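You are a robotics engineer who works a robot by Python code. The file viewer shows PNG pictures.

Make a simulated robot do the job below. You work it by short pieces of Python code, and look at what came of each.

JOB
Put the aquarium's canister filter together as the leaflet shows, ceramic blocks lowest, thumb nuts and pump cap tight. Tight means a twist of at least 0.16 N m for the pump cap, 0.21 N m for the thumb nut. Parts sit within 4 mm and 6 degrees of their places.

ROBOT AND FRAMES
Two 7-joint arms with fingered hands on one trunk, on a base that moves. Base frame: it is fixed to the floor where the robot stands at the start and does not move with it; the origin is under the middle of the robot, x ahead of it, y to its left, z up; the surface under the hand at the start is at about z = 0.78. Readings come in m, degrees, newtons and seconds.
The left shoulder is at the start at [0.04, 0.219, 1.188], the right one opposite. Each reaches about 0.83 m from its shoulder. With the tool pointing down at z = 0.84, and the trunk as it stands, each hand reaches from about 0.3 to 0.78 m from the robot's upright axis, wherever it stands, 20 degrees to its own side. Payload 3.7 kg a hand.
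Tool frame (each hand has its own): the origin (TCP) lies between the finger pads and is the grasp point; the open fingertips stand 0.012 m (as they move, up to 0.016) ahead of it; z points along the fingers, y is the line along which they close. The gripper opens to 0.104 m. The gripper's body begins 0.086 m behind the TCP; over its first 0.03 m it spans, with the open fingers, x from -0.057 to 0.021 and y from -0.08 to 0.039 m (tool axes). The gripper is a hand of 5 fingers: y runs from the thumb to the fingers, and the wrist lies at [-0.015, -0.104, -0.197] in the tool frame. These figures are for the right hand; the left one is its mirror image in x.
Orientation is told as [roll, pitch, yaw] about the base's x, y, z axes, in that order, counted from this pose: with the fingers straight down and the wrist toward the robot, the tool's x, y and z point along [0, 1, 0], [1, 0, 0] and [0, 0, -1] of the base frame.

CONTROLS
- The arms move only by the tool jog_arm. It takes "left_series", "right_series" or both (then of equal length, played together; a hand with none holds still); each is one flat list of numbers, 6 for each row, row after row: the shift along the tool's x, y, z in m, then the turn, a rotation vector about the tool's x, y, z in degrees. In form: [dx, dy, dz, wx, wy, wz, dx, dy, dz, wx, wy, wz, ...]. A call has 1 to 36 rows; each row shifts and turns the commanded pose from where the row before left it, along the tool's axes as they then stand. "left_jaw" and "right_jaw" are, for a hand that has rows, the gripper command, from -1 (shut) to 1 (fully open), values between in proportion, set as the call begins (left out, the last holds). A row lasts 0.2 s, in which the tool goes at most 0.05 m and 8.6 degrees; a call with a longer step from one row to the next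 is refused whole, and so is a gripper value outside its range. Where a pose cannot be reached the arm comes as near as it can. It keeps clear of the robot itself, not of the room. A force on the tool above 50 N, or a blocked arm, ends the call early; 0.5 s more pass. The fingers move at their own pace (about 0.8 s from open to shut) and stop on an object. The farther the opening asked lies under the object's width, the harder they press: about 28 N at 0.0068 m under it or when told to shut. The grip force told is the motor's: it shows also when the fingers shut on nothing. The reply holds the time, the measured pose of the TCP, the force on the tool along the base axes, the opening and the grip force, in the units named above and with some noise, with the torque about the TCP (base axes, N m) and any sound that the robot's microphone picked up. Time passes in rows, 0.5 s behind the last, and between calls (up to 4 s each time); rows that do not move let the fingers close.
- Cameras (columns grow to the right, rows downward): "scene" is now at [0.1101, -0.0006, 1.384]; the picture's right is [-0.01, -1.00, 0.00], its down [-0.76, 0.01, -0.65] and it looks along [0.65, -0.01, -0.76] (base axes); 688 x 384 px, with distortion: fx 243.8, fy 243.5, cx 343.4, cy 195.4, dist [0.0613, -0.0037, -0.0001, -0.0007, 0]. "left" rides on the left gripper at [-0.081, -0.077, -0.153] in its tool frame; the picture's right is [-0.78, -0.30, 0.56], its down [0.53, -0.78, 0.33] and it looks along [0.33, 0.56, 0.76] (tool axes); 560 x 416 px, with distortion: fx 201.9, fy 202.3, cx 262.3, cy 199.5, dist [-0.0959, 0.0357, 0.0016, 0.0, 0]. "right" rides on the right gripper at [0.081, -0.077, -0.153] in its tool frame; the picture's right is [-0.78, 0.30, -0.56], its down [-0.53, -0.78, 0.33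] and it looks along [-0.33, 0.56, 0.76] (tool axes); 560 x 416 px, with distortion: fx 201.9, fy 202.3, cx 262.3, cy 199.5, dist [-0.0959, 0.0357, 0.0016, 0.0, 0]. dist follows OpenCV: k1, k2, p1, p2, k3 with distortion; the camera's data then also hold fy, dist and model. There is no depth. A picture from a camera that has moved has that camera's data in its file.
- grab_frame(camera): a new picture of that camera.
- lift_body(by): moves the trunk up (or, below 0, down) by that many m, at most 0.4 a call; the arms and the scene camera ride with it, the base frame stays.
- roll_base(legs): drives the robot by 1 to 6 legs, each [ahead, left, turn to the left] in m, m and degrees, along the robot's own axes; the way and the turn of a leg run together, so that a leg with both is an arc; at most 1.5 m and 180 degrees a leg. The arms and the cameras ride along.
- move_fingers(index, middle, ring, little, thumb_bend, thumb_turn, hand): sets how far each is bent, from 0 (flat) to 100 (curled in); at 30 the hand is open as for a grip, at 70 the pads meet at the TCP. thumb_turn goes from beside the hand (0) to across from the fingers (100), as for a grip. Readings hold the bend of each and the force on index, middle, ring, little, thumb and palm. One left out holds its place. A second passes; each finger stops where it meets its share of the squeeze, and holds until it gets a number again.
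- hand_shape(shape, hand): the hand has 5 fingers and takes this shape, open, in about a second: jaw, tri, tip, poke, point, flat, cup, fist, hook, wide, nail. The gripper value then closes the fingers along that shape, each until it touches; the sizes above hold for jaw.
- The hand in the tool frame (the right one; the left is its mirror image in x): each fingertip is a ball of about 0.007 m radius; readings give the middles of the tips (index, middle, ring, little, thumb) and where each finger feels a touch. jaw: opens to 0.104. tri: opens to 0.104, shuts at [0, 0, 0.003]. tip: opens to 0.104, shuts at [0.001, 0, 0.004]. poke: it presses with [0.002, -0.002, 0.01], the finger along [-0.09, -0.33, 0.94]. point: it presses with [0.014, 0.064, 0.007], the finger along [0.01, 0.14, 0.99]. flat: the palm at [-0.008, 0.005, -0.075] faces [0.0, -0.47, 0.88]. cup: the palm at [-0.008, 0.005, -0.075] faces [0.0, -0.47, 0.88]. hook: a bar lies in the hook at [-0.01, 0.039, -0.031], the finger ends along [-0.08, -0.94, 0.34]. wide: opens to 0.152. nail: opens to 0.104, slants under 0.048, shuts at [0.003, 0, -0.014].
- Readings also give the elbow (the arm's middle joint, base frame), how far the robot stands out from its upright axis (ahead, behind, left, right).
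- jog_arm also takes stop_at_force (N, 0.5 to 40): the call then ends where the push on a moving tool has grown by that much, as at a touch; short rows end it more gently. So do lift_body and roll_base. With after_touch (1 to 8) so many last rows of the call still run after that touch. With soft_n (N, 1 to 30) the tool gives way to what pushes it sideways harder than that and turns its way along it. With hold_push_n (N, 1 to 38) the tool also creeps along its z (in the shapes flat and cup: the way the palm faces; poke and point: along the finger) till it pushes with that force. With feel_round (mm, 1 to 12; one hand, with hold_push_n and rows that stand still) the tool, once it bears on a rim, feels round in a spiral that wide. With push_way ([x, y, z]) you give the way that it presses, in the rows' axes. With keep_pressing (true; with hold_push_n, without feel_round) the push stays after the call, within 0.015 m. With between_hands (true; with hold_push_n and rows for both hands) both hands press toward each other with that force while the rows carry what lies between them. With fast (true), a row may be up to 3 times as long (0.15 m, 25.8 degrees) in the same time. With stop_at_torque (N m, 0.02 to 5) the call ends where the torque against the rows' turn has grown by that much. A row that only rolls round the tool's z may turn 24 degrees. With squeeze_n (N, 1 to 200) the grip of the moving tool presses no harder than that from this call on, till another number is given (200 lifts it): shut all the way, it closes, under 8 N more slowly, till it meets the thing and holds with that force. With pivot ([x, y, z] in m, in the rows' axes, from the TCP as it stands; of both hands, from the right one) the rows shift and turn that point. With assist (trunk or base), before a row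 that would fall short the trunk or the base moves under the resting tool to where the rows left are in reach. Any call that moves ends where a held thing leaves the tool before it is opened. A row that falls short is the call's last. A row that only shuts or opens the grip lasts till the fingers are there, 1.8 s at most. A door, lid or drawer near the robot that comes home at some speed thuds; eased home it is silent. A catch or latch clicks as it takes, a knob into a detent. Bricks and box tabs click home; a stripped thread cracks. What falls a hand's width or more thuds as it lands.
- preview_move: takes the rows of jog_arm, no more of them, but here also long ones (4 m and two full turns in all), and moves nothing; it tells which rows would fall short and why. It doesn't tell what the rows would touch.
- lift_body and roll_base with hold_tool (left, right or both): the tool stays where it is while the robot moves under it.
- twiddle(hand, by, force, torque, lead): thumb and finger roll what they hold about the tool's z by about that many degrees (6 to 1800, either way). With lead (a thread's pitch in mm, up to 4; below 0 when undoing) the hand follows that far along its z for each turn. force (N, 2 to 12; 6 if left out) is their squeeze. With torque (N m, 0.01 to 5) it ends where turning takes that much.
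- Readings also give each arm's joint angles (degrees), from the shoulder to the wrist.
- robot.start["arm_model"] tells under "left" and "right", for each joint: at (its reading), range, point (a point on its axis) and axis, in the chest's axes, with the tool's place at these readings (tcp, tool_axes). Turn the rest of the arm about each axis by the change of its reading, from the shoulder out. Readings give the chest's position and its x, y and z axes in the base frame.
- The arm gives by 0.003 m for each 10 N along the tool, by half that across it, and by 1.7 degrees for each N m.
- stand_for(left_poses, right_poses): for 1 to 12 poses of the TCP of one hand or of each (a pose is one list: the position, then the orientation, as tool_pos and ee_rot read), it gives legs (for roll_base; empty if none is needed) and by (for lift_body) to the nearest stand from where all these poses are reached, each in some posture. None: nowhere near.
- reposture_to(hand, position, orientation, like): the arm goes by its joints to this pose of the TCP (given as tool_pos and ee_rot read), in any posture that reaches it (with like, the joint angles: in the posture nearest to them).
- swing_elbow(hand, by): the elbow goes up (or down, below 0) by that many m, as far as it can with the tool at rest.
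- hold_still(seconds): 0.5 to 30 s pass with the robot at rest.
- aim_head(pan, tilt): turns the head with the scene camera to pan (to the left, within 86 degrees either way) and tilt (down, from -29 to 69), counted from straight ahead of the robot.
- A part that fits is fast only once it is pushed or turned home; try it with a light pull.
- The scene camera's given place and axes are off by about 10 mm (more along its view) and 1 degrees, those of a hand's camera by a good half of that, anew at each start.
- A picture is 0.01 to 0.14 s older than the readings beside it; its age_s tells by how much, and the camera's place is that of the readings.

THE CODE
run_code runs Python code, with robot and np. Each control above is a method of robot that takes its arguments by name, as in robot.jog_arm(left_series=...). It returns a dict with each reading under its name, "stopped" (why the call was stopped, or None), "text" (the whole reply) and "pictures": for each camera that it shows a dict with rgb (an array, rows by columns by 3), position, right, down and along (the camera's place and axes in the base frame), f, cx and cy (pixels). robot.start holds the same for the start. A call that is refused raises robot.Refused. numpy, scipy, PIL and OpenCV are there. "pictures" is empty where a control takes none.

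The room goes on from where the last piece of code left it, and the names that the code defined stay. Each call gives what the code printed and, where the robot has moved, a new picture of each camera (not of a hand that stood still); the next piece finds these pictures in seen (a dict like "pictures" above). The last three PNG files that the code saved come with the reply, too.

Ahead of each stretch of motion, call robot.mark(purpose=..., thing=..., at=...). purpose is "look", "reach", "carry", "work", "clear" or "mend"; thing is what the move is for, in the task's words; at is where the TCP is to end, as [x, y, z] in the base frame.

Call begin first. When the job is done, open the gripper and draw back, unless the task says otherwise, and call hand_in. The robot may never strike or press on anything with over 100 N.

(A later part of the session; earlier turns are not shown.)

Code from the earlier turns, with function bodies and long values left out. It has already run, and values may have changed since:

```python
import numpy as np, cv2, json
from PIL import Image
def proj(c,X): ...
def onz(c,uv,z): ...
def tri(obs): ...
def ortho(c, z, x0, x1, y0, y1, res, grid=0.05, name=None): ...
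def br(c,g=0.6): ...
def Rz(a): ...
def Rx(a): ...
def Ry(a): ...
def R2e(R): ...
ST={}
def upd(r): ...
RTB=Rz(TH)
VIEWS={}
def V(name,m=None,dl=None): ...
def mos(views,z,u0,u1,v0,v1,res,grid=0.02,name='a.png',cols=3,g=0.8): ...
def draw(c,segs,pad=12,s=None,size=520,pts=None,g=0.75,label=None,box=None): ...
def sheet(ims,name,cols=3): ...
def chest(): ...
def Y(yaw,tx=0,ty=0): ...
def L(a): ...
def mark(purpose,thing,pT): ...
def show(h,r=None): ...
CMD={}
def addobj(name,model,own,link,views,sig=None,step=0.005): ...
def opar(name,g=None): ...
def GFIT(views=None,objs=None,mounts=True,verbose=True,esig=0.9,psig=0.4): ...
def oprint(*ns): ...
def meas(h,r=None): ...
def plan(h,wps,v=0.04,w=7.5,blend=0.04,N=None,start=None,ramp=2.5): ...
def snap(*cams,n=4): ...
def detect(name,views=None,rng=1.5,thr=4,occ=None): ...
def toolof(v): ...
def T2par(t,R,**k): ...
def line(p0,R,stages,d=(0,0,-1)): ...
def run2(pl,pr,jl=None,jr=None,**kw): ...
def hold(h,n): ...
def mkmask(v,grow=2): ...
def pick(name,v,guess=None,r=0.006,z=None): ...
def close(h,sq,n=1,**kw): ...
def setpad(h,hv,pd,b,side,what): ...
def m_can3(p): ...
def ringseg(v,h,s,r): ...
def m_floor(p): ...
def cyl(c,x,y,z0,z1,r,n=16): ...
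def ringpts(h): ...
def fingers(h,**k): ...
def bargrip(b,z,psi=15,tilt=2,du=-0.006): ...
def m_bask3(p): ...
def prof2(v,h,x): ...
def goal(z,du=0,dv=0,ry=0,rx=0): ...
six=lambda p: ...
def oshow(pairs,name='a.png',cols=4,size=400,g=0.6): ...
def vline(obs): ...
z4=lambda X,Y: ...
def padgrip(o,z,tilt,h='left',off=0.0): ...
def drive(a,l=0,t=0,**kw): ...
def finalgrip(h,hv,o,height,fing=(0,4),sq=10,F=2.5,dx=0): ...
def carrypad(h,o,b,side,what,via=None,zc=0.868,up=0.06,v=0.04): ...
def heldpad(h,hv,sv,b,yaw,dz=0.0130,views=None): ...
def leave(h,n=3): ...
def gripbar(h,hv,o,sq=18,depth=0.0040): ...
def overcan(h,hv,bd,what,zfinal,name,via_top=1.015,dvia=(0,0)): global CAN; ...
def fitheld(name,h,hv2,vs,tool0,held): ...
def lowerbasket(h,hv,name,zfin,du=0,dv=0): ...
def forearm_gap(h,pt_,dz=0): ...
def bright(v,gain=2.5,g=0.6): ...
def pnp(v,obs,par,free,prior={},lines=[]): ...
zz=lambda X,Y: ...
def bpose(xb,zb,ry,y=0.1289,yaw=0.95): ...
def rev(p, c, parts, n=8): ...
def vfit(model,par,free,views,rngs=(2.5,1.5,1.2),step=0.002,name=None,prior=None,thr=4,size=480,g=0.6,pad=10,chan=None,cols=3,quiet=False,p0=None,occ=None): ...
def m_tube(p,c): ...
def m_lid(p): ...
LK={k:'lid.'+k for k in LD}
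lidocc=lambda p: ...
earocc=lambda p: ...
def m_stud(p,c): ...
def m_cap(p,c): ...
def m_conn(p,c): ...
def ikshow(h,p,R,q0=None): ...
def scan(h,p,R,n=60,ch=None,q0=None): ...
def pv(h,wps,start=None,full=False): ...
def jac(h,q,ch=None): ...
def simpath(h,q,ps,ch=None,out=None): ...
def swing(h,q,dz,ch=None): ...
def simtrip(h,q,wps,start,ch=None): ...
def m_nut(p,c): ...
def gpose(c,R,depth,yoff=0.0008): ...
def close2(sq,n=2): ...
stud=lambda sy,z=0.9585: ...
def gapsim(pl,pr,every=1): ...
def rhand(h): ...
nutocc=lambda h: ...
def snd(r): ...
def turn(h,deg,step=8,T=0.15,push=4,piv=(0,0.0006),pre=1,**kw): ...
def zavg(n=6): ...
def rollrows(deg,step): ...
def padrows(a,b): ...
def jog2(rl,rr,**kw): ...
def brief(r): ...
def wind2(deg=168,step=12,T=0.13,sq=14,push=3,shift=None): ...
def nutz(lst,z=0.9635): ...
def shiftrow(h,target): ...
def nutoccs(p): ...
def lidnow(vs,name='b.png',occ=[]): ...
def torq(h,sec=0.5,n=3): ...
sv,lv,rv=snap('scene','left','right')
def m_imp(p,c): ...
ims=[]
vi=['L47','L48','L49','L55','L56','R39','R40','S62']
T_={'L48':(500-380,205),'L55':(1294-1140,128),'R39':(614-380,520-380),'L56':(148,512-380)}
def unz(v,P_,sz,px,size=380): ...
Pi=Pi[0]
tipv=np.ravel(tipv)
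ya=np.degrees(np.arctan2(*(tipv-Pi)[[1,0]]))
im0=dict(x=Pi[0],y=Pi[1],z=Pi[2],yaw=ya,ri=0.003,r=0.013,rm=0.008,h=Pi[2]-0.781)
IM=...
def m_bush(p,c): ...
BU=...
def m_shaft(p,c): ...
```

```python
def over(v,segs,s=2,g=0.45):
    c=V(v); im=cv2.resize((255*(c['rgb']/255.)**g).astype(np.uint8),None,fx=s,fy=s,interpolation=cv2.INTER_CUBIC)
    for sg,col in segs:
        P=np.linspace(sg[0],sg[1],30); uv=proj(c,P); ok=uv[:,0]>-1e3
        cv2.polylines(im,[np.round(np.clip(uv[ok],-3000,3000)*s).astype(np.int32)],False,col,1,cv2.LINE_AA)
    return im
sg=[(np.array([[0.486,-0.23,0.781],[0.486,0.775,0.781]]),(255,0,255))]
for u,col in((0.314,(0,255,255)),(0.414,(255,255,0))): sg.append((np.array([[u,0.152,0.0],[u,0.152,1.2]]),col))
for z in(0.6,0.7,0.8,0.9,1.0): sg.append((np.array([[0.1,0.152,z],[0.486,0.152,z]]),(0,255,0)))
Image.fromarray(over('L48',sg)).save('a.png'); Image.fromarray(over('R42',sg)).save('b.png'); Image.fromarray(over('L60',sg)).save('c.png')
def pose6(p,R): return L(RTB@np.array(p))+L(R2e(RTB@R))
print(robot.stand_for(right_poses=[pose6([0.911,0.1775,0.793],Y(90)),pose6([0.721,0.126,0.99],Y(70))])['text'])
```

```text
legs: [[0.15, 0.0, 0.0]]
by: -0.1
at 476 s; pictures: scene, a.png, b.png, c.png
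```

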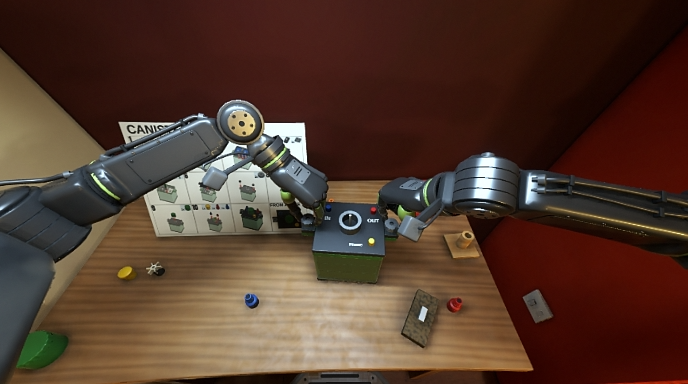

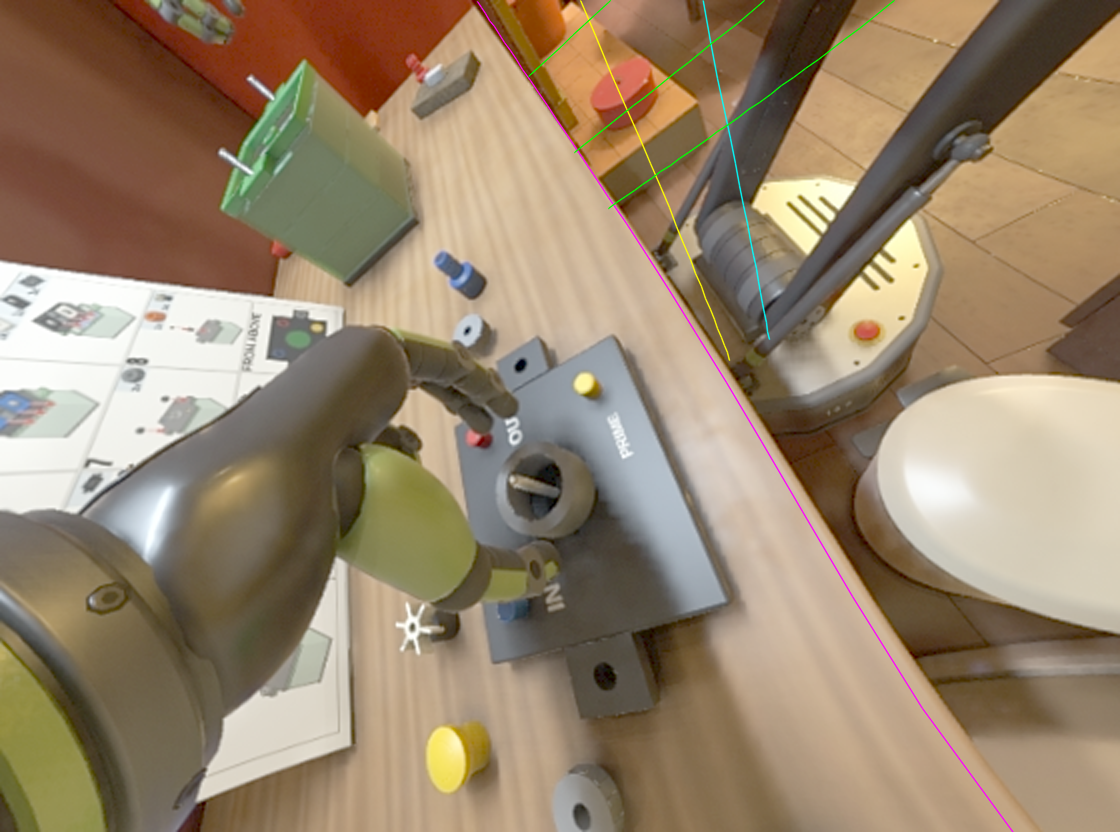

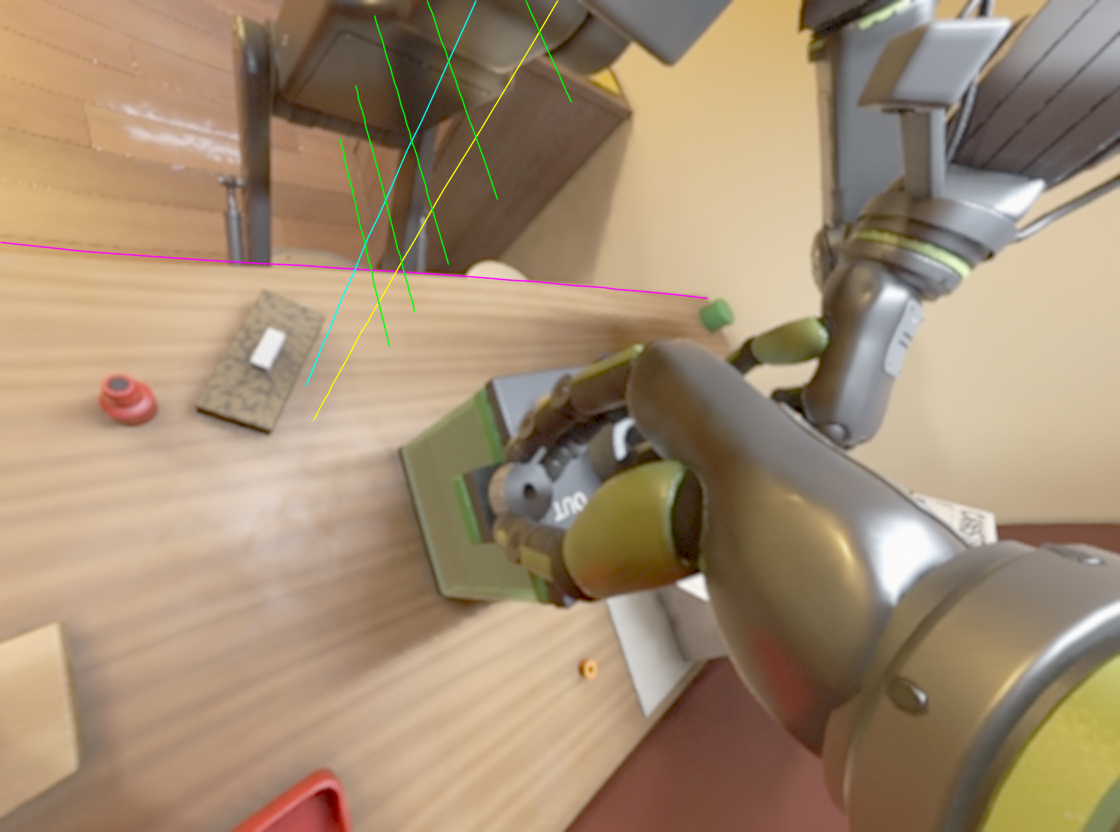

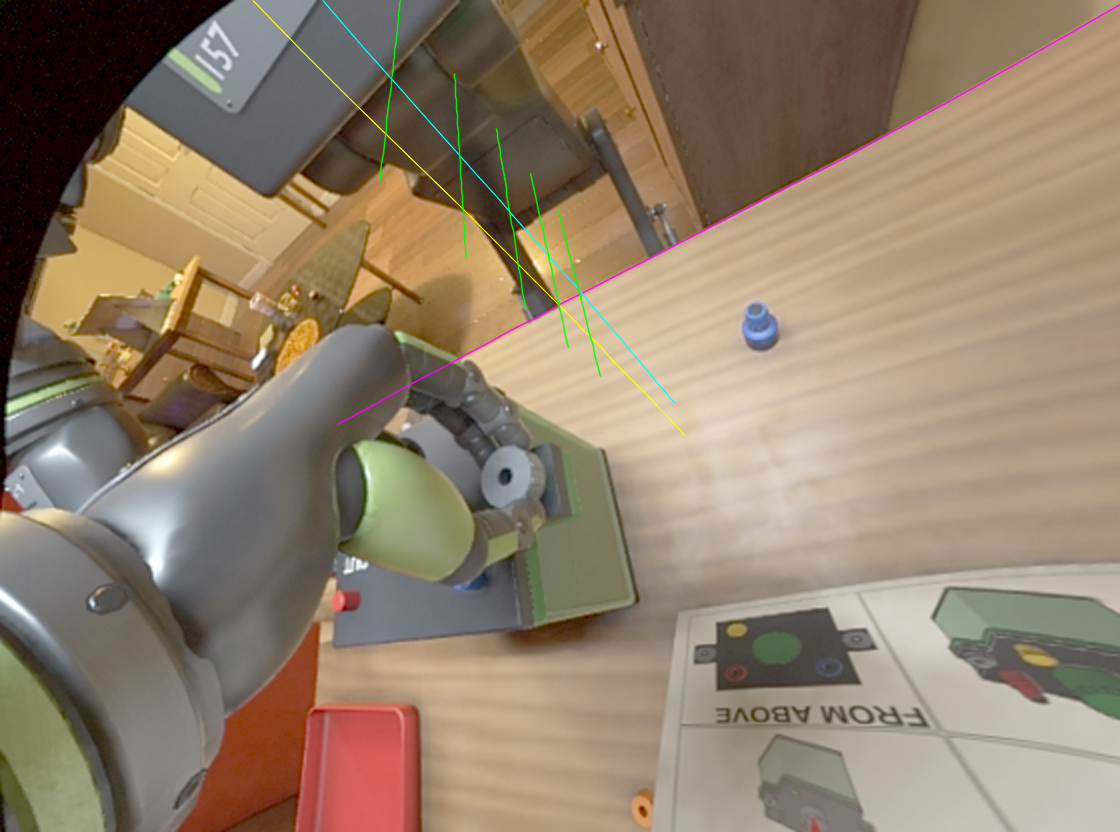

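```python
c=V('L48')
for nm,px,z in(('base left low',(838,421),0.03),('base left low2',(905,385),0.03),('base front-left low',(785,432),0.03),('base rear top',(940,270),0.2),('base left top',(905,345),0.2),('base fl top',(790,402),0.2),('pedal a',(855,440),0.02),('pedal b',(880,422),0.02),('piece a',(900,397),0.02),('piece b',(950,368),0.02),('bin foot',(857,500),0.0),('bin top near',(877,450),0.33),('bin top near2',(930,392),0.33)):
    p=np.ravel(onz(c,np.array(px)/2,z)); print(nm,p.round(3),'r',np.hypot(p[0]-0.314,p[1]-0.152).round(3),'ang',np.degrees(np.arctan2(p[1]-0.152,p[0]-0.314)).round())
Image.fromarray(ortho(br(c,0.5),0.03,-0.1,0.6,-0.2,0.8,0.001,grid=0.1)).save('a.png')
Image.fromarray(ortho(br(V('L47'),0.5),0.03,-0.1,0.6,-0.2,0.8,0.001,grid=0.1)).save('b.png')
```

```text
base left low [0.304 0.399 0.03 ] r 0.247 ang 92.0
base left low2 [0.172 0.387 0.03 ] r 0.274 ang 121.0
base front-left low [0.399 0.376 0.03 ] r 0.24 ang 69.0
base rear top [0.081 0.279 0.2  ] r 0.265 ang 151.0
base left top [0.191 0.37  0.2  ] r 0.25 ang 119.0
base fl top [0.383 0.375 0.2  ] r 0.233 ang 73.0
pedal a [0.297 0.444 0.02 ] r 0.292 ang 93.0
pedal b [0.243 0.43  0.02 ] r 0.287 ang 104.0
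piece a [0.189 0.402 0.02 ] r 0.279 ang 117.0
piece b [0.096 0.388 0.02 ] r 0.321 ang 133.0
bin foot [0.352 0.544 0.   ] r 0.394 ang 84.0
bin top near [0.347 0.522 0.33 ] r 0.372 ang 85.0
bin top near2 [0.258 0.48  0.33 ] r 0.333 ang 100.0
at 476 s; pictures: a.png, b.png
```

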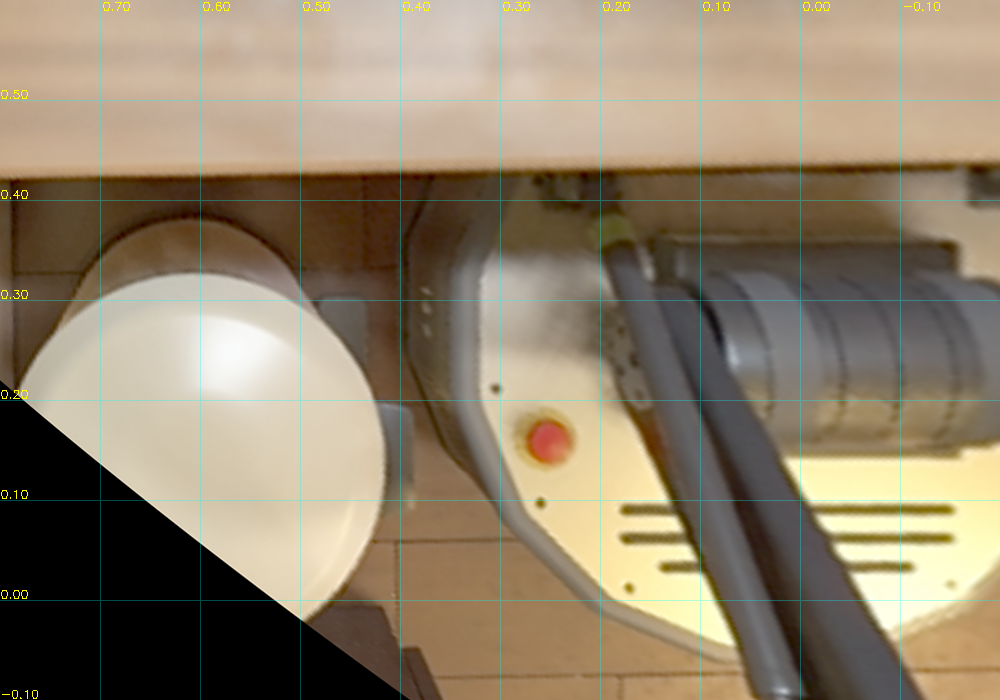

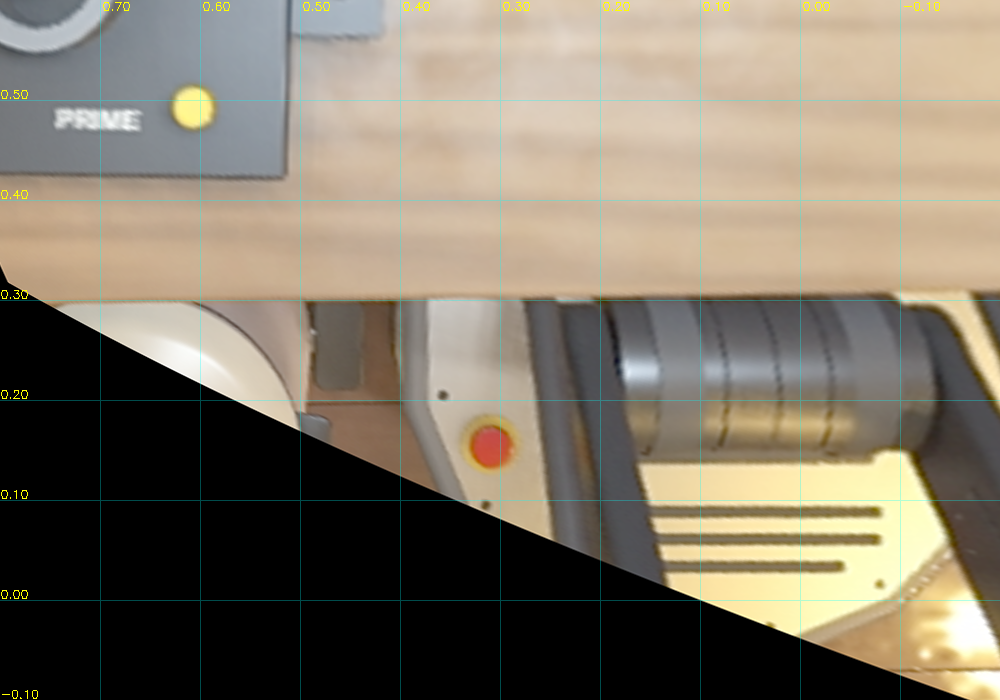

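```python
B0=np.array([0.314,0.152,0]); 
def turned(a):
    cp_,cR_=chest(); f=lambda p,R:(B0+Rz(a)@(np.array(p)-B0),Rz(a)@R); return f(cp_,cR_),f
for h in('left','right'): CMD[h]=meas(h)
ups={h:(np.r_[CMD[h][0][:2],1.015],CMD[h][1]) for h in('left','right')}
qs={h:simpath(h,ST[h+'_joint angles'],plan(h,[ups[h]],v=0.02,ramp=0))[-1] for h in ups}
ch2,f=turned(15)
PB=np.array([0.911,0.1773,0.793]); PI=np.array([0.6941,0.5957,0.81]); PC=np.array([0.5385,0.7288,0.815]); CT=np.array([0.721,0.126,1.02])
print('right',f(*ups['right'])[0]); q=simtrip('right',qs['right'],[(PB+[0,0,0.2],Y(90)),(PB+[0,0,0.1],Y(90)),(PB,Y(90)),(PB+[0,0,0.2],Y(90)),(np.array([0.76,-0.03,1.02]),Y(80)),(CT-[0,0,0.03],Y(80))],f(*ups['right']),ch2)
for dz in(0,-0.1):
    q=swing('left',qs['left'],dz,ch2) if dz else qs['left']
    print('left',dz,q.round(),f(*ups['left'])[0]); q=simtrip('left',q,[(PI+[0,0,0.1],Y(-49)),(PI,Y(-49)),(PI+[0,0,0.1],Y(-49)),(CT,Y(-70)),(PC+[0,0,0.1],Y(5)),(PC,Y(5)),(PC+[0,0,0.1],Y(5)),(CT,Y(-10)),(CT,Y(-90)),(CT,Y(-160))],f(*ups['left']),ch2)
```

```text
right [0.73012255 0.14816105 1.015     ]
   [0.911 0.177 0.993] [ 0.  0. 90.] [ 81  33 -73  68 104 -71 -45] elbow [ 0.72 -0.13  1.15] maxstep 9.0
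   [0.911 0.177 0.893] [ 0.  0. 90.] [ 71  32 -75  65 102 -63 -51] elbow [ 0.71 -0.12  1.11] maxstep 2.0
   [0.911 0.177 0.793] [ 0.  0. 90.] [ 63  26 -75  53 102 -56 -63] elbow [ 0.7  -0.1   1.06] maxstep 3.0
   [0.911 0.177 0.993] [ 0.  0. 90.] [ 81  33 -73  68 104 -71 -45] elbow [ 0.72 -0.13  1.15] maxstep 3.0
   [ 0.76 -0.03  1.02] [ 0.  0. 80.] [ 75  84 -68 116 112 -66 -36] elbow [ 0.55 -0.34  1.18] maxstep 5.0
   [0.721 0.126 0.99 ] [ 0.  0. 80.] [ 76  60 -74 126  87 -60  -1] elbow [ 0.64 -0.26  1.15] maxstep 4.0
left 0 [ 76.  34. -67.  98. 109. -83. -50.] [0.6999357  0.31863252 1.015     ]
   [0.694 0.596 0.91 ] [  0.   0. -49.] [ 59  68 -63  89 107 -62 -53] elbow [0.34 0.68 1.13] maxstep 3.0
   [0.694 0.596 0.81 ] [  0.   0. -49.] [ 49  62 -66  80 108 -53 -63] elbow [0.36 0.67 1.09] maxstep 2.0
   [0.694 0.596 0.91 ] [  0.   0. -49.] [ 59  68 -64  89 108 -62 -53] elbow [0.34 0.68 1.13] maxstep 2.0
   [0.721 0.126 1.02 ] [  0.   0. -70.] [ 80  10 -74  99  81 -68   2] elbow [0.59 0.49 1.14] maxstep 3.0
   [0.538 0.729 0.915] [0. 0. 5.] [ 57 105 -80 108  98 -30 -10] elbow [0.17 0.67 1.23] maxstep 4.0
   [0.538 0.729 0.815] [0. 0. 5.] [ 51  95 -90 100  94 -14 -11] elbow [0.21 0.68 1.2 ] maxstep 3.0
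   [0.538 0.729 0.915] [0. 0. 5.] [ 57 105 -80 108  98 -30 -10] elbow [0.17 0.67 1.23] maxstep 3.0
   [0.721 0.126 1.02 ] [  0.   0. -10.] [ 79   0 -76 109  47 -98  73] elbow [0.61 0.44 1.14] maxstep 6.0
   [0.721 0.126 1.02 ] [  0.   0. -90.] [ 77   6 -69  90  92 -76 -26] elbow [0.6  0.47 1.13] maxstep 6.0
   [0.721 0.126 1.02 ] [   0.    0. -160.] [  84  -17  -70   48  108 -113 -101] elbow [0.61 0.35 1.16] maxstep 6.0
left -0.1 [  56.   20.  -35.   98.   89. -108.  -46.] [0.6999357  0.31863252 1.015     ]
   [0.694 0.596 0.91 ] [  0.   0. -49.] [ 31  48 -13  89  82 -88 -51] elbow [0.36 0.63 1.02] maxstep 3.0
   [0.694 0.596 0.81 ] [  0.   0. -49.] [ 24  44 -15  80  78 -78 -62] elbow [0.35 0.61 0.99] maxstep 2.0
   [0.694 0.596 0.91 ] [  0.   0. -49.] [ 31  48 -13  89  82 -88 -51] elbow [0.36 0.63 1.02] maxstep 2.0
   [0.721 0.126 1.02 ] [  0.   0. -70.] [ 58  -3 -48  99  60 -95  -7] elbow [0.57 0.42 1.03] maxstep 3.0
   [0.538 0.729 0.915] [0. 0. 5.] [-18  50  40 108  68 -79 -18] elbow [0.19 0.61 1.  ] maxstep 5.0
   [0.538 0.729 0.815] [0. 0. 5.] [-18  42  31 100  62 -68 -27] elbow [0.19 0.58 0.97] maxstep 2.0
   [0.538 0.729 0.915] [0. 0. 5.] [-18  50  40 108  68 -79 -18] elbow [0.19 0.61 1.  ] maxstep 2.0
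   [0.721 0.126 1.02 ] [  0.   0. -10.] [  55  -10  -57  109   22 -114   49] elbow [0.57 0.37 1.02] maxstep 6.0
   [0.721 0.126 1.02 ] [  0.   0. -90.] [ 60  -4 -47  90  72 -96 -28] elbow [0.58 0.41 1.05] maxstep 5.0
   [0.721 0.126 1.02 ] [   0.    0. -160.] [  76  -21  -54   48   90 -121 -100] elbow [0.61 0.33 1.13] maxstep 5.0
at 476 s; pictures: none, as the robot has not moved
```

```python
mark('clear','thumb nuts',ups['left'][0])
st_=[(0.005,0.005),(0.012,0.012),(0.034,0.017),(0.008,0.008)]
pl=hold('left',2)+line(*CMD['left'],st_,d=(0,0,1)); pr=hold('right',2)+line(*CMD['right'],st_,d=(0,0,1))
r=run2(pl,pr,jl=0.032,jr=0.031)
sv,lv,rv=snap('scene','left','right')
addobj('onL3',m_lid,dict(x=0.7205,y=0.1258,yaw=-4.2),dict(LK,z='onL.z'),[lv,sv,rv],step=0.004)
for rg in(2,1.5,1.2):
    detect('onL3',rng=rg,occ=nutoccs(opar('onL3'))); GFIT(verbose=False)
oprint('onL3'); oshow([('onL3',v) for v in(sv,lv,rv)],cols=3,size=520,g=0.5,name='b.png')
mark('reach','impeller and orange bush',PI)
r=drive(0,0,15); snd(r); print(r['stopped'])
```

```text
left t 478.9 p [0.7296 0.2154 1.0169] rpy [  -0.2    0.3 -112.7] F [-0.8  0.3  0. ] M [ 0.02 -0.02 -0.04] w 0.0314 g 0.0 ff [0.0, 0.1, 0.0, 0.0, 0.0, 0.0] bend [57.0, 93.0, 95.0, 97.0, 58.0, 100.0]
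   q [76.0, 34.3, -66.0, 97.9, 109.1, -83.9, -49.9] elbow [0.624 0.535 1.134] chest [0.3198 0.154  1.1902] stopped: None
    left joints allow a turn about the tool's z of : [130.0, -200.0]
    right joints allow a turn about the tool's z of : [120.0, -210.0]
   err mm [-0.1  2.  -0.7] deg [ 0.08  0.05 -0.43]
right t 478.9 p [0.7164 0.0402 1.019 ] rpy [ 0.4 -0.1 35.4] F [0.3 0.2 0. ] M [-0.   -0.02  0.03] w 0.0311 g 0.2 ff [0.1, 0.0, 0.0, 0.0, 0.1, 0.0] bend [57.0, 93.0, 95.0, 96.0, 57.0, 100.0]
   q [82.0, 54.3, -74.9, 132.5, 67.2, -71.8, 44.4] elbow [ 0.554 -0.309  1.17 ] chest [0.3198 0.154  1.1902] stopped: None
   err mm [ 0.4 -0.3  0.4] deg [ 0.02 -0.   -0.62]
views ['S63', 'L65', 'R49']
onL3 {'x': (0.7211, 0.6), 'y': (0.1262, 0.6), 'yaw': (-4.22, 0.3)}
left t 480.0 p [0.6989 0.3204 1.0173] rpy [ -0.2   0.2 -97.6] F [-0.5  0.8  0.1] M [-0.02  0.03  0.  ] w 0.0314 g 0.1 ff [0.0, 0.1, 0.0, 0.0, 0.0, 0.0] bend [57.0, 93.0, 95.0, 97.0, 58.0, 100.0]
   q [76.0, 34.3, -65.9, 97.9, 109.2, -83.8, -49.9] elbow [0.512 0.605 1.135] chest [0.318  0.1574 1.1906] stopped: None
right t 480.0 p [0.7307 0.1484 1.0187] rpy [ 0.4  0.1 50.6] F [ 0.3  0.3 -0.4] M [-0.02  0.03  0.01] w 0.0311 g 0.1 ff [0.0, 0.1, 0.1, 0.0, 0.0, 0.0] bend [57.0, 93.0, 95.0, 96.0, 57.0, 100.0]
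   q [82.1, 54.3, -74.8, 132.5, 67.5, -72.0, 44.3] elbow [ 0.668 -0.233  1.169] chest [0.318  0.1574 1.1906] stopped: None
[0.3462, 0.0483, -3.8] [0.31271169 0.15620093 0.        ]
None
at 480 s; pictures: scene, right, left, b.png
```

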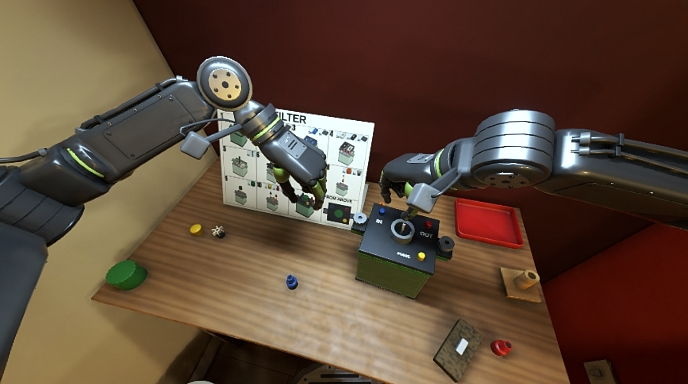

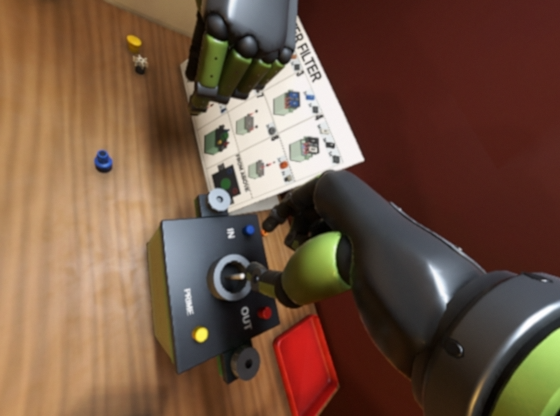

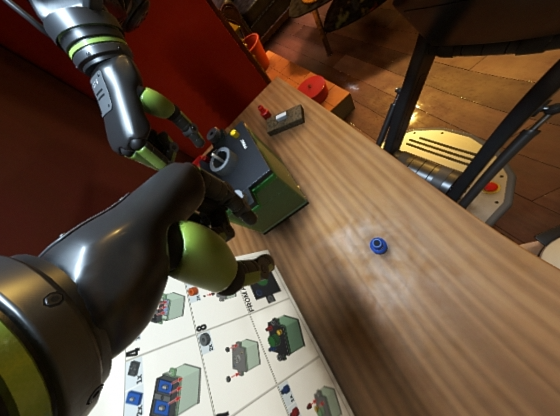

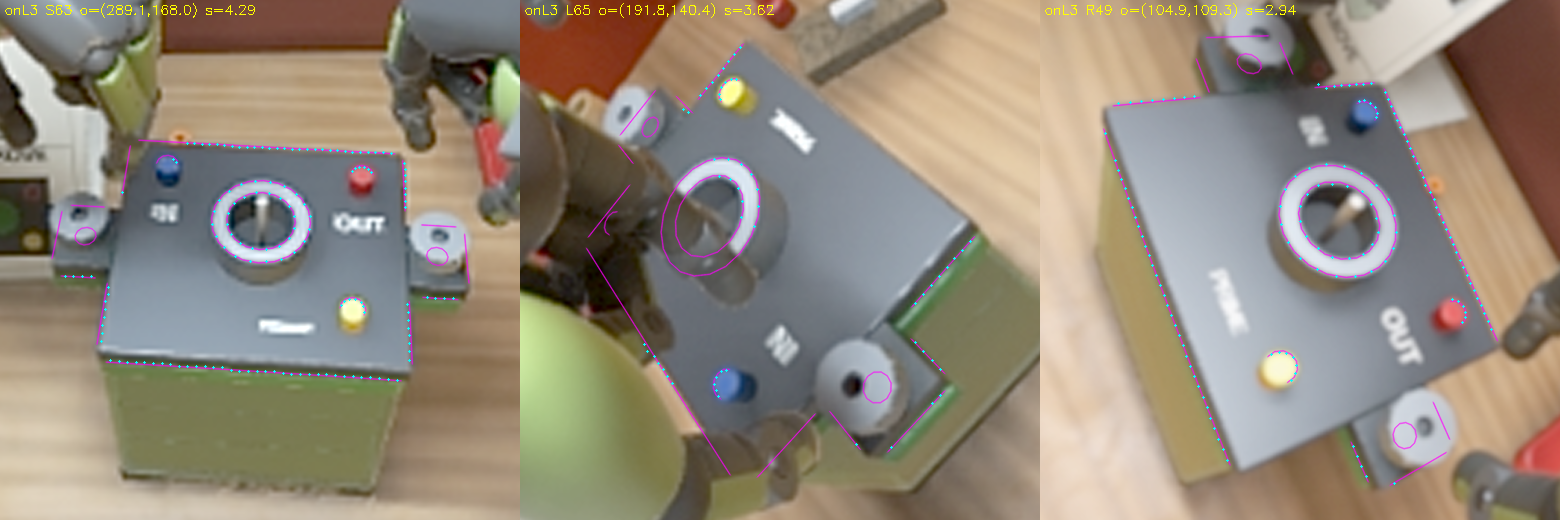

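```python
sv,lv,rv=snap('scene','left','right')
for rg in(2,1.5,1.2):
    detect('onL3',[sv,lv,rv],rng=rg,occ=nutoccs(opar('onL3'))); GFIT(verbose=False)
oprint('onL3'); print([VIEWS[v]['dl'].round(2) for v in (sv,lv,rv)])
mos(['R21','R42','S41','R27',rv,'R20'],0.781,0.76,1.06,0.0,0.30,0.0006,grid=0.02,name='a.png',cols=3,g=0.55)
c=V(sv); Image.fromarray(cv2.resize((255*(c['rgb'][40:290,170:520]/255.)**0.6).astype(np.uint8),None,fx=4,fy=4,interpolation=cv2.INTER_CUBIC)).save('b.png')
```

```text
views ['S64', 'L66', 'R50']
onL3 {'x': (0.7209, 0.5), 'y': (0.1263, 0.5), 'yaw': (-4.21, 0.2)}
[array([-0.14, -0.05,  0.  , -0.  ,  0.01,  0.  ]), array([ 0.15,  0.21,  0.09,  0.01, -0.01,  0.  ]), array([ 0.33,  0.26, -0.24,  0.02, -0.01,  0.01])]
at 480 s; pictures: a.png, b.png
```

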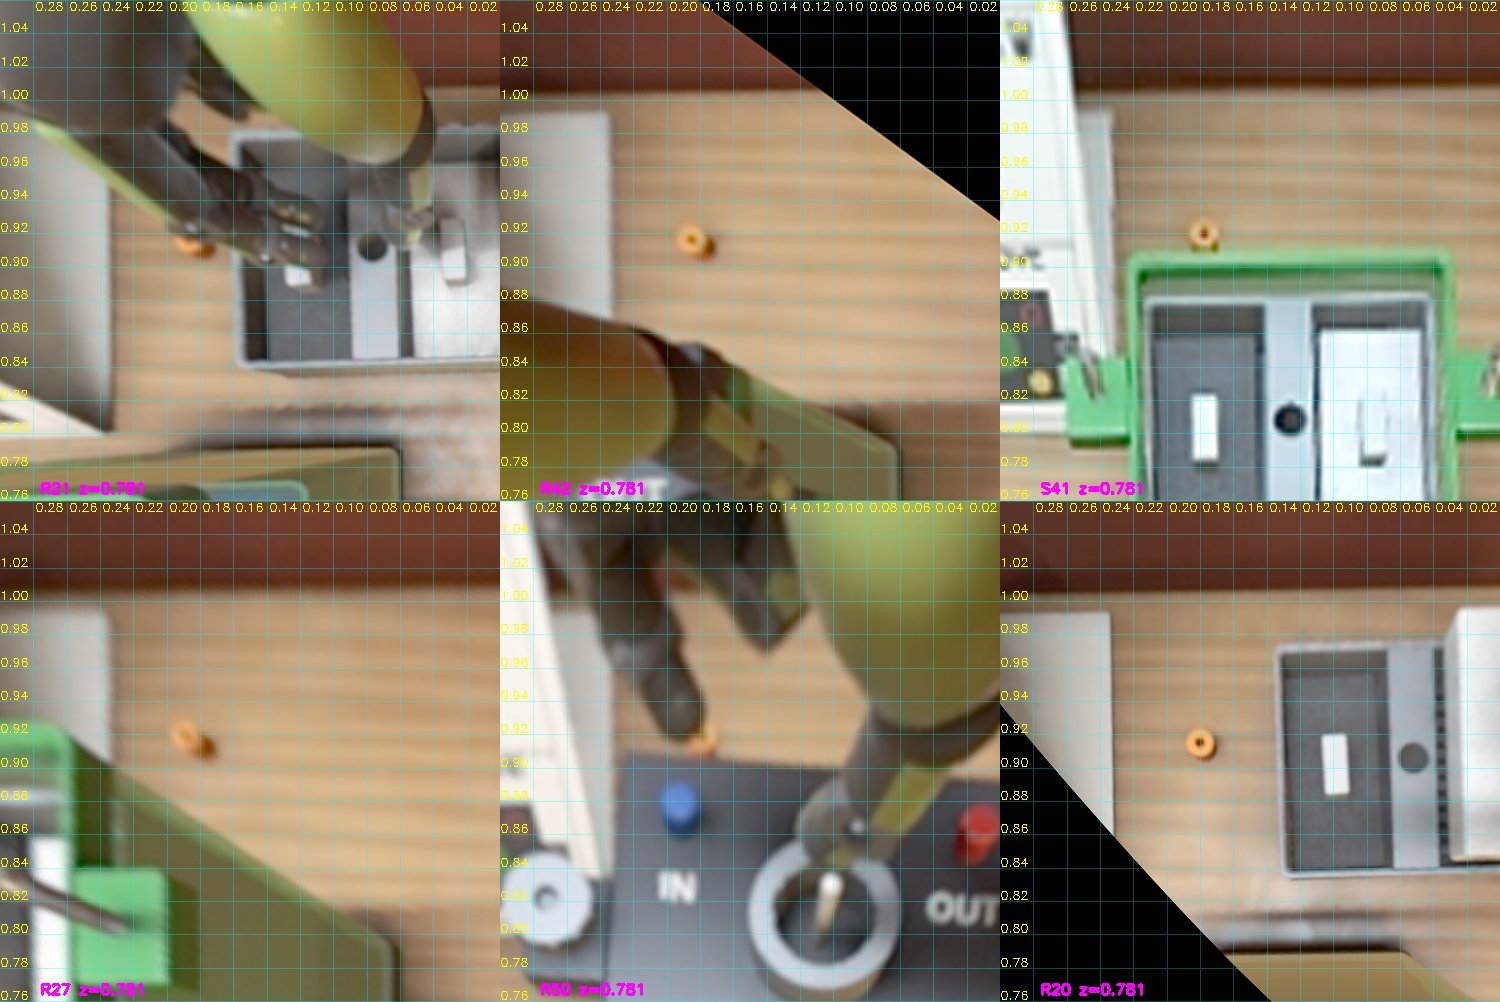

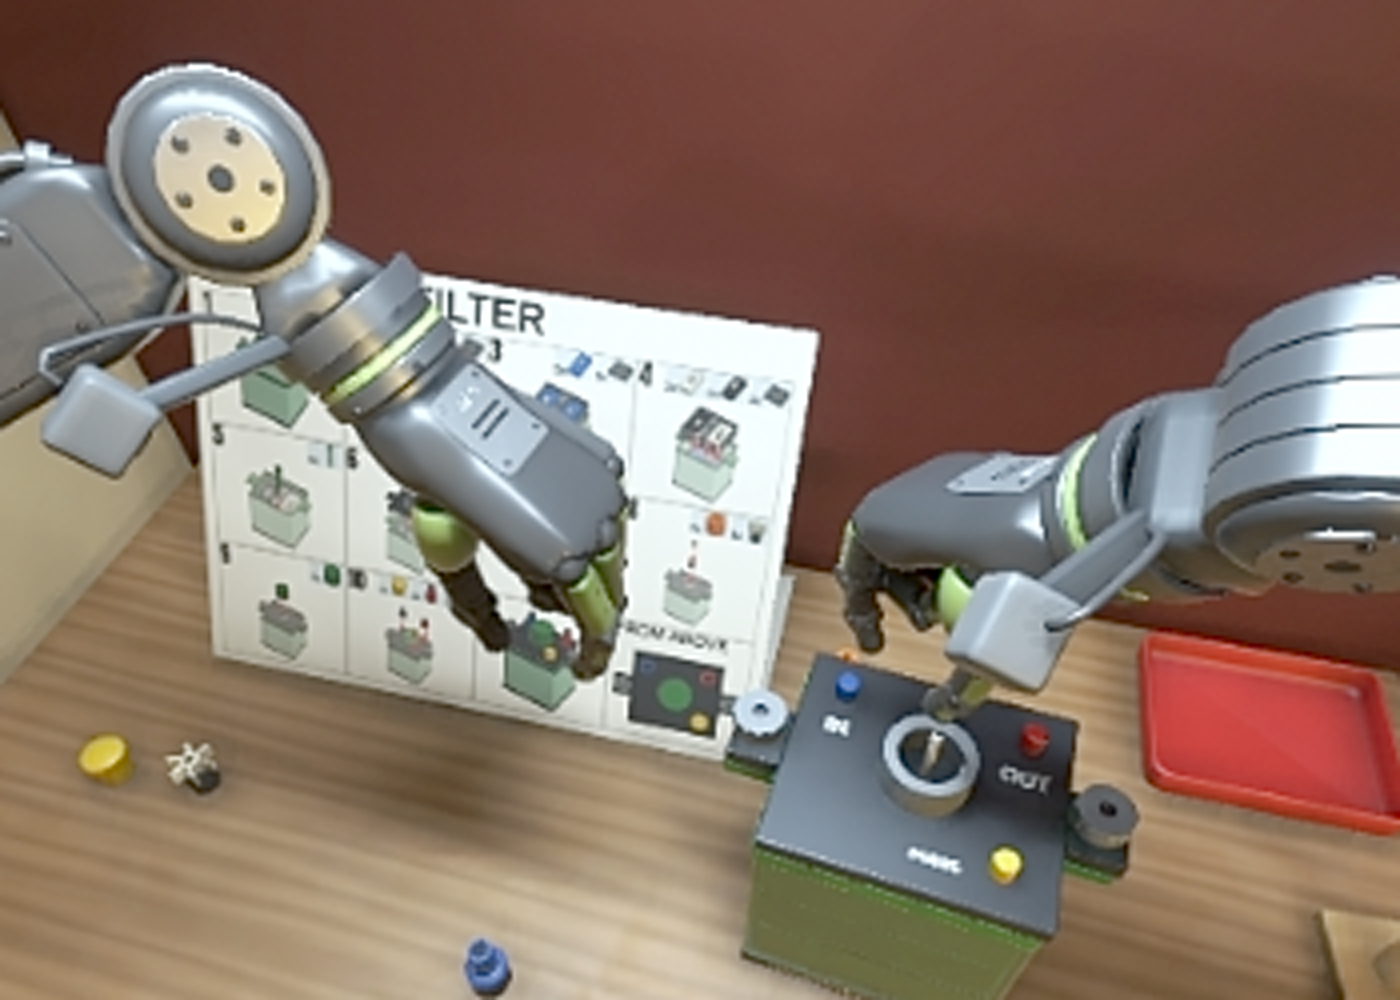

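```python
r=upd(robot.hand_shape(shape='tri',hand='right'))
CMD['left']=toolof(lv); CMD['right']=toolof(rv)
pr=plan('right',[(np.array([0.905,0.145,1.01]),Y(90),0.06),(np.array([0.911,0.152,0.86]),Y(90),0.03),(np.array([0.911,0.1773,0.830]),Y(90),0.012),(np.array([0.911,0.1773,0.815]),Y(90))],v=0.024,w=6,ramp=3)
pl=plan('left',[(np.array([0.690,0.5957,0.96]),Y(-52),0.09),(np.array([0.6941,0.5957,0.834]),Y(-49))],N=len(pr),ramp=3)
gapsim(pl,pr,2)
for p,R in pr[::2]: print(p.round(3),'cam',(p+R@[0.086,-0.085,-0.163]).round(3),'wrist',(p+R@[-0.015,-0.104,-0.197]).round(3))
r=run2(pl,pr,jl=0.032,jr=0.022); snd(r)
sv,lv,rv=snap('scene','left','right')
```

```text
[0.699 0.324 1.017] [0.734 0.149 1.019] gap 0.178 elb [0.51 0.61 1.13] [ 0.67 -0.23  1.17] [ 76  35 -66  98 109 -84 -50] [ 82  54 -75 131  68 -71  42]
[0.698 0.357 1.01 ] [0.765 0.149 1.018] gap 0.219 elb [0.49 0.63 1.13] [ 0.67 -0.23  1.17] [ 74  41 -65  99 109 -82 -50] [ 82  54 -75 123  74 -66  27]
[0.696 0.407 1.   ] [0.81  0.147 1.015] gap 0.283 elb [0.45 0.65 1.13] [ 0.68 -0.22  1.16] [ 72  48 -64 100 108 -80 -49] [ 81  52 -74 109  86 -63   3]
[0.695 0.456 0.989] [0.855 0.146 1.012] gap 0.35 elb [0.41 0.67 1.13] [ 0.69 -0.2   1.16] [ 69  55 -63  99 108 -78 -50] [ 81  47 -73  93  97 -65 -21]
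[0.693 0.505 0.979] [0.889 0.146 0.997] gap 0.41 elb [0.38 0.68 1.13] [ 0.7  -0.17  1.15] [ 67  61 -62  97 108 -75 -51] [ 80  40 -72  78 104 -71 -42]
[0.692 0.545 0.967] [0.907 0.148 0.956] gap 0.452 elb [0.36 0.68 1.14] [ 0.71 -0.15  1.13] [ 65  65 -61  96 107 -71 -49] [ 76  38 -73  71 104 -68 -48]
[0.691 0.579 0.944] [0.909 0.15  0.911] gap 0.482 elb [0.35 0.69 1.13] [ 0.7  -0.15  1.11] [ 62  68 -62  92 107 -66 -50] [ 72  36 -74  69 103 -65 -51]
[0.692 0.596 0.897] [0.911 0.154 0.865] gap 0.494 elb [0.34 0.68 1.12] [ 0.7  -0.14  1.09] [ 57  67 -63  88 108 -62 -56] [ 68  34 -74  64 102 -61 -55]
[0.694 0.596 0.851] [0.911 0.176 0.83 ] gap 0.474 elb [0.35 0.68 1.1 ] [ 0.7  -0.11  1.08] [ 53  65 -64  84 107 -57 -59] [ 66  29 -75  58 102 -58 -58]
[0.694 0.596 0.834] [0.911 0.177 0.815] gap 0.472 elb [0.35 0.68 1.1 ] [ 0.7  -0.11  1.07] [ 51  64 -65  83 107 -55 -60] [ 65  28 -75  56 102 -58 -60]
[0.734 0.149 1.019] cam [0.615 0.136 1.183] wrist [0.682 0.058 1.216]
[0.765 0.149 1.018] cam [0.647 0.121 1.181] wrist [0.723 0.052 1.215]
[0.81  0.147 1.015] cam [0.699 0.1   1.178] wrist [0.787 0.045 1.212]
[0.855 0.146 1.012] cam [0.755 0.079 1.175] wrist [0.851 0.041 1.209]
[0.889 0.146 0.997] cam [0.803 0.061 1.16 ] wrist [0.904 0.042 1.194]
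[0.907 0.148 0.956] cam [0.821 0.063 1.119] wrist [0.922 0.044 1.153]
[0.909 0.15  0.911] cam [0.823 0.065 1.074] wrist [0.924 0.046 1.108]
[0.911 0.154 0.865] cam [0.825 0.069 1.028] wrist [0.926 0.05  1.062]
[0.911 0.176 0.83 ] cam [0.825 0.091 0.993] wrist [0.926 0.072 1.027]
[0.911 0.177 0.815] cam [0.825 0.092 0.978] wrist [0.926 0.073 1.012]
left t 485.9 p [0.6937 0.5958 0.834 ] rpy [  0.2   0.1 -49. ] F [-0.1 -0.4 -0.5] M [ 0.01  0.01 -0.04] w 0.0314 g 0.1 ff [0.0, 0.0, 0.1, 0.0, 0.0, 0.1] bend [57.0, 93.0, 95.0, 97.0, 58.0, 100.0]
   q [50.7, 64.0, -64.6, 84.1, 106.5, -54.7, -59.5] elbow [0.35  0.677 1.101] chest [0.3192 0.1566 1.191 ] stopped: None
    left joints allow a turn about the tool's z of : [130.0, -200.0]
    right joints allow a turn about the tool's z of : [180.0, -30.0]
   err mm [-0.2 -0.6  0.7] deg [ 0.17 -0.08 -0.06]
right t 485.9 p [0.9117 0.1776 0.8155] rpy [ 0.   0.1 89.9] F [ 0.2 -0.5  0.2] M [-0.04  0.02 -0.04] w 0.0211 g 0.1 ff [0.0, 0.0, 0.0, 0.0, 0.1, 0.0] bend [62.0, 62.0, 95.0, 96.0, 62.0, 100.0]
   q [64.2, 28.4, -74.2, 57.1, 101.1, -57.6, -59.6] elbow [ 0.698 -0.107  1.072] chest [0.3192 0.1566 1.191 ] stopped: None
   err mm [0.4 0.3 0.8] deg [-0.09  0.01 -0.04]
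views ['S65', 'L67', 'R51']
at 486 s; pictures: scene, right, left
```

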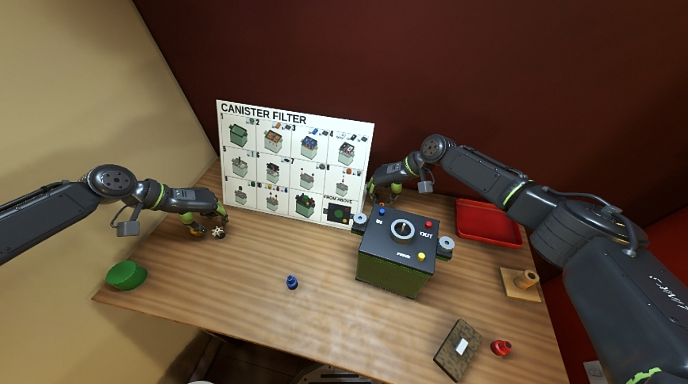

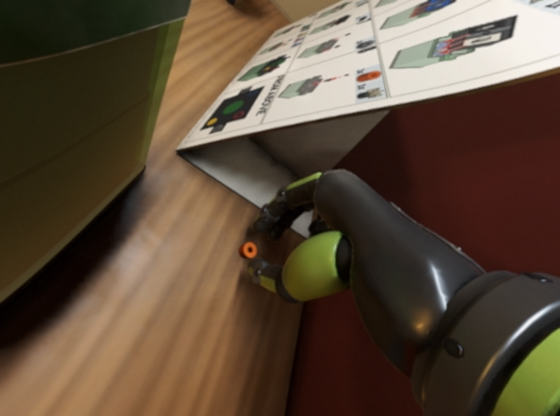

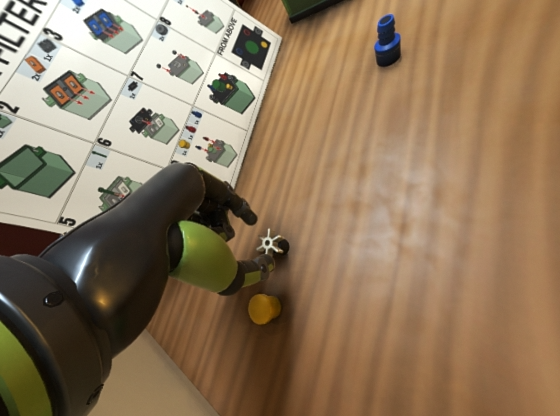

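```python
nm=lambda v:(v,dict(V(v),mask=None))
I2=vfit(m_imp,IM,['x','y','z','yaw'],[nm(lv)],prior=dict(z=0.3),size=520,step=0.0012,thr=2,rngs=(2,1.5,1.2)); ims=vfit.ims
B2=vfit(m_bush,BU,['x','y','z'],[nm(rv)],prior=dict(z=0.3),size=520,step=0.0012,thr=2,rngs=(3,2,1.5)); ims+=vfit.ims
sheet(ims,'a.png'); print(toolof(lv)[0],toolof(rv)[0]); print(ST['left_fingertips'],ST['right_fingertips'])
Image.fromarray(cv2.resize((255*(V(rv)['rgb'][55:125,270:400]/255.)**0.8).astype(np.uint8),None,fx=8,fy=8,interpolation=cv2.INTER_CUBIC)).save('b.png')
```

```text
{'x': (0.6951, 0.23), 'y': (0.5949, 0.11), 'z': (0.8117, 0.3), 'yaw': (-79.29, 0.77)} med 0.15 n 75
{'x': (0.9115, 0.19), 'y': (0.1781, 0.16), 'z': (0.7914, 0.3)} med 0.19 n 66
[0.69402009 0.59428579 0.83533817] [0.91099237 0.17778818 0.81616203]
[[0.0, 0.023, 0.0039], [0.009, -0.0045, -0.0471], [0.0251, -0.0068, -0.0552], [0.0363, -0.0079, -0.0627], [-0.0013, -0.0248, 0.0035]] [[0.0091, 0.0183, 0.0052], [-0.0092, 0.0184, 0.0038], [-0.0249, -0.0067, -0.0553], [-0.0368, -0.0075, -0.0623], [-0.0001, -0.0187, 0.0032]]
at 486 s; pictures: a.png, b.png
```

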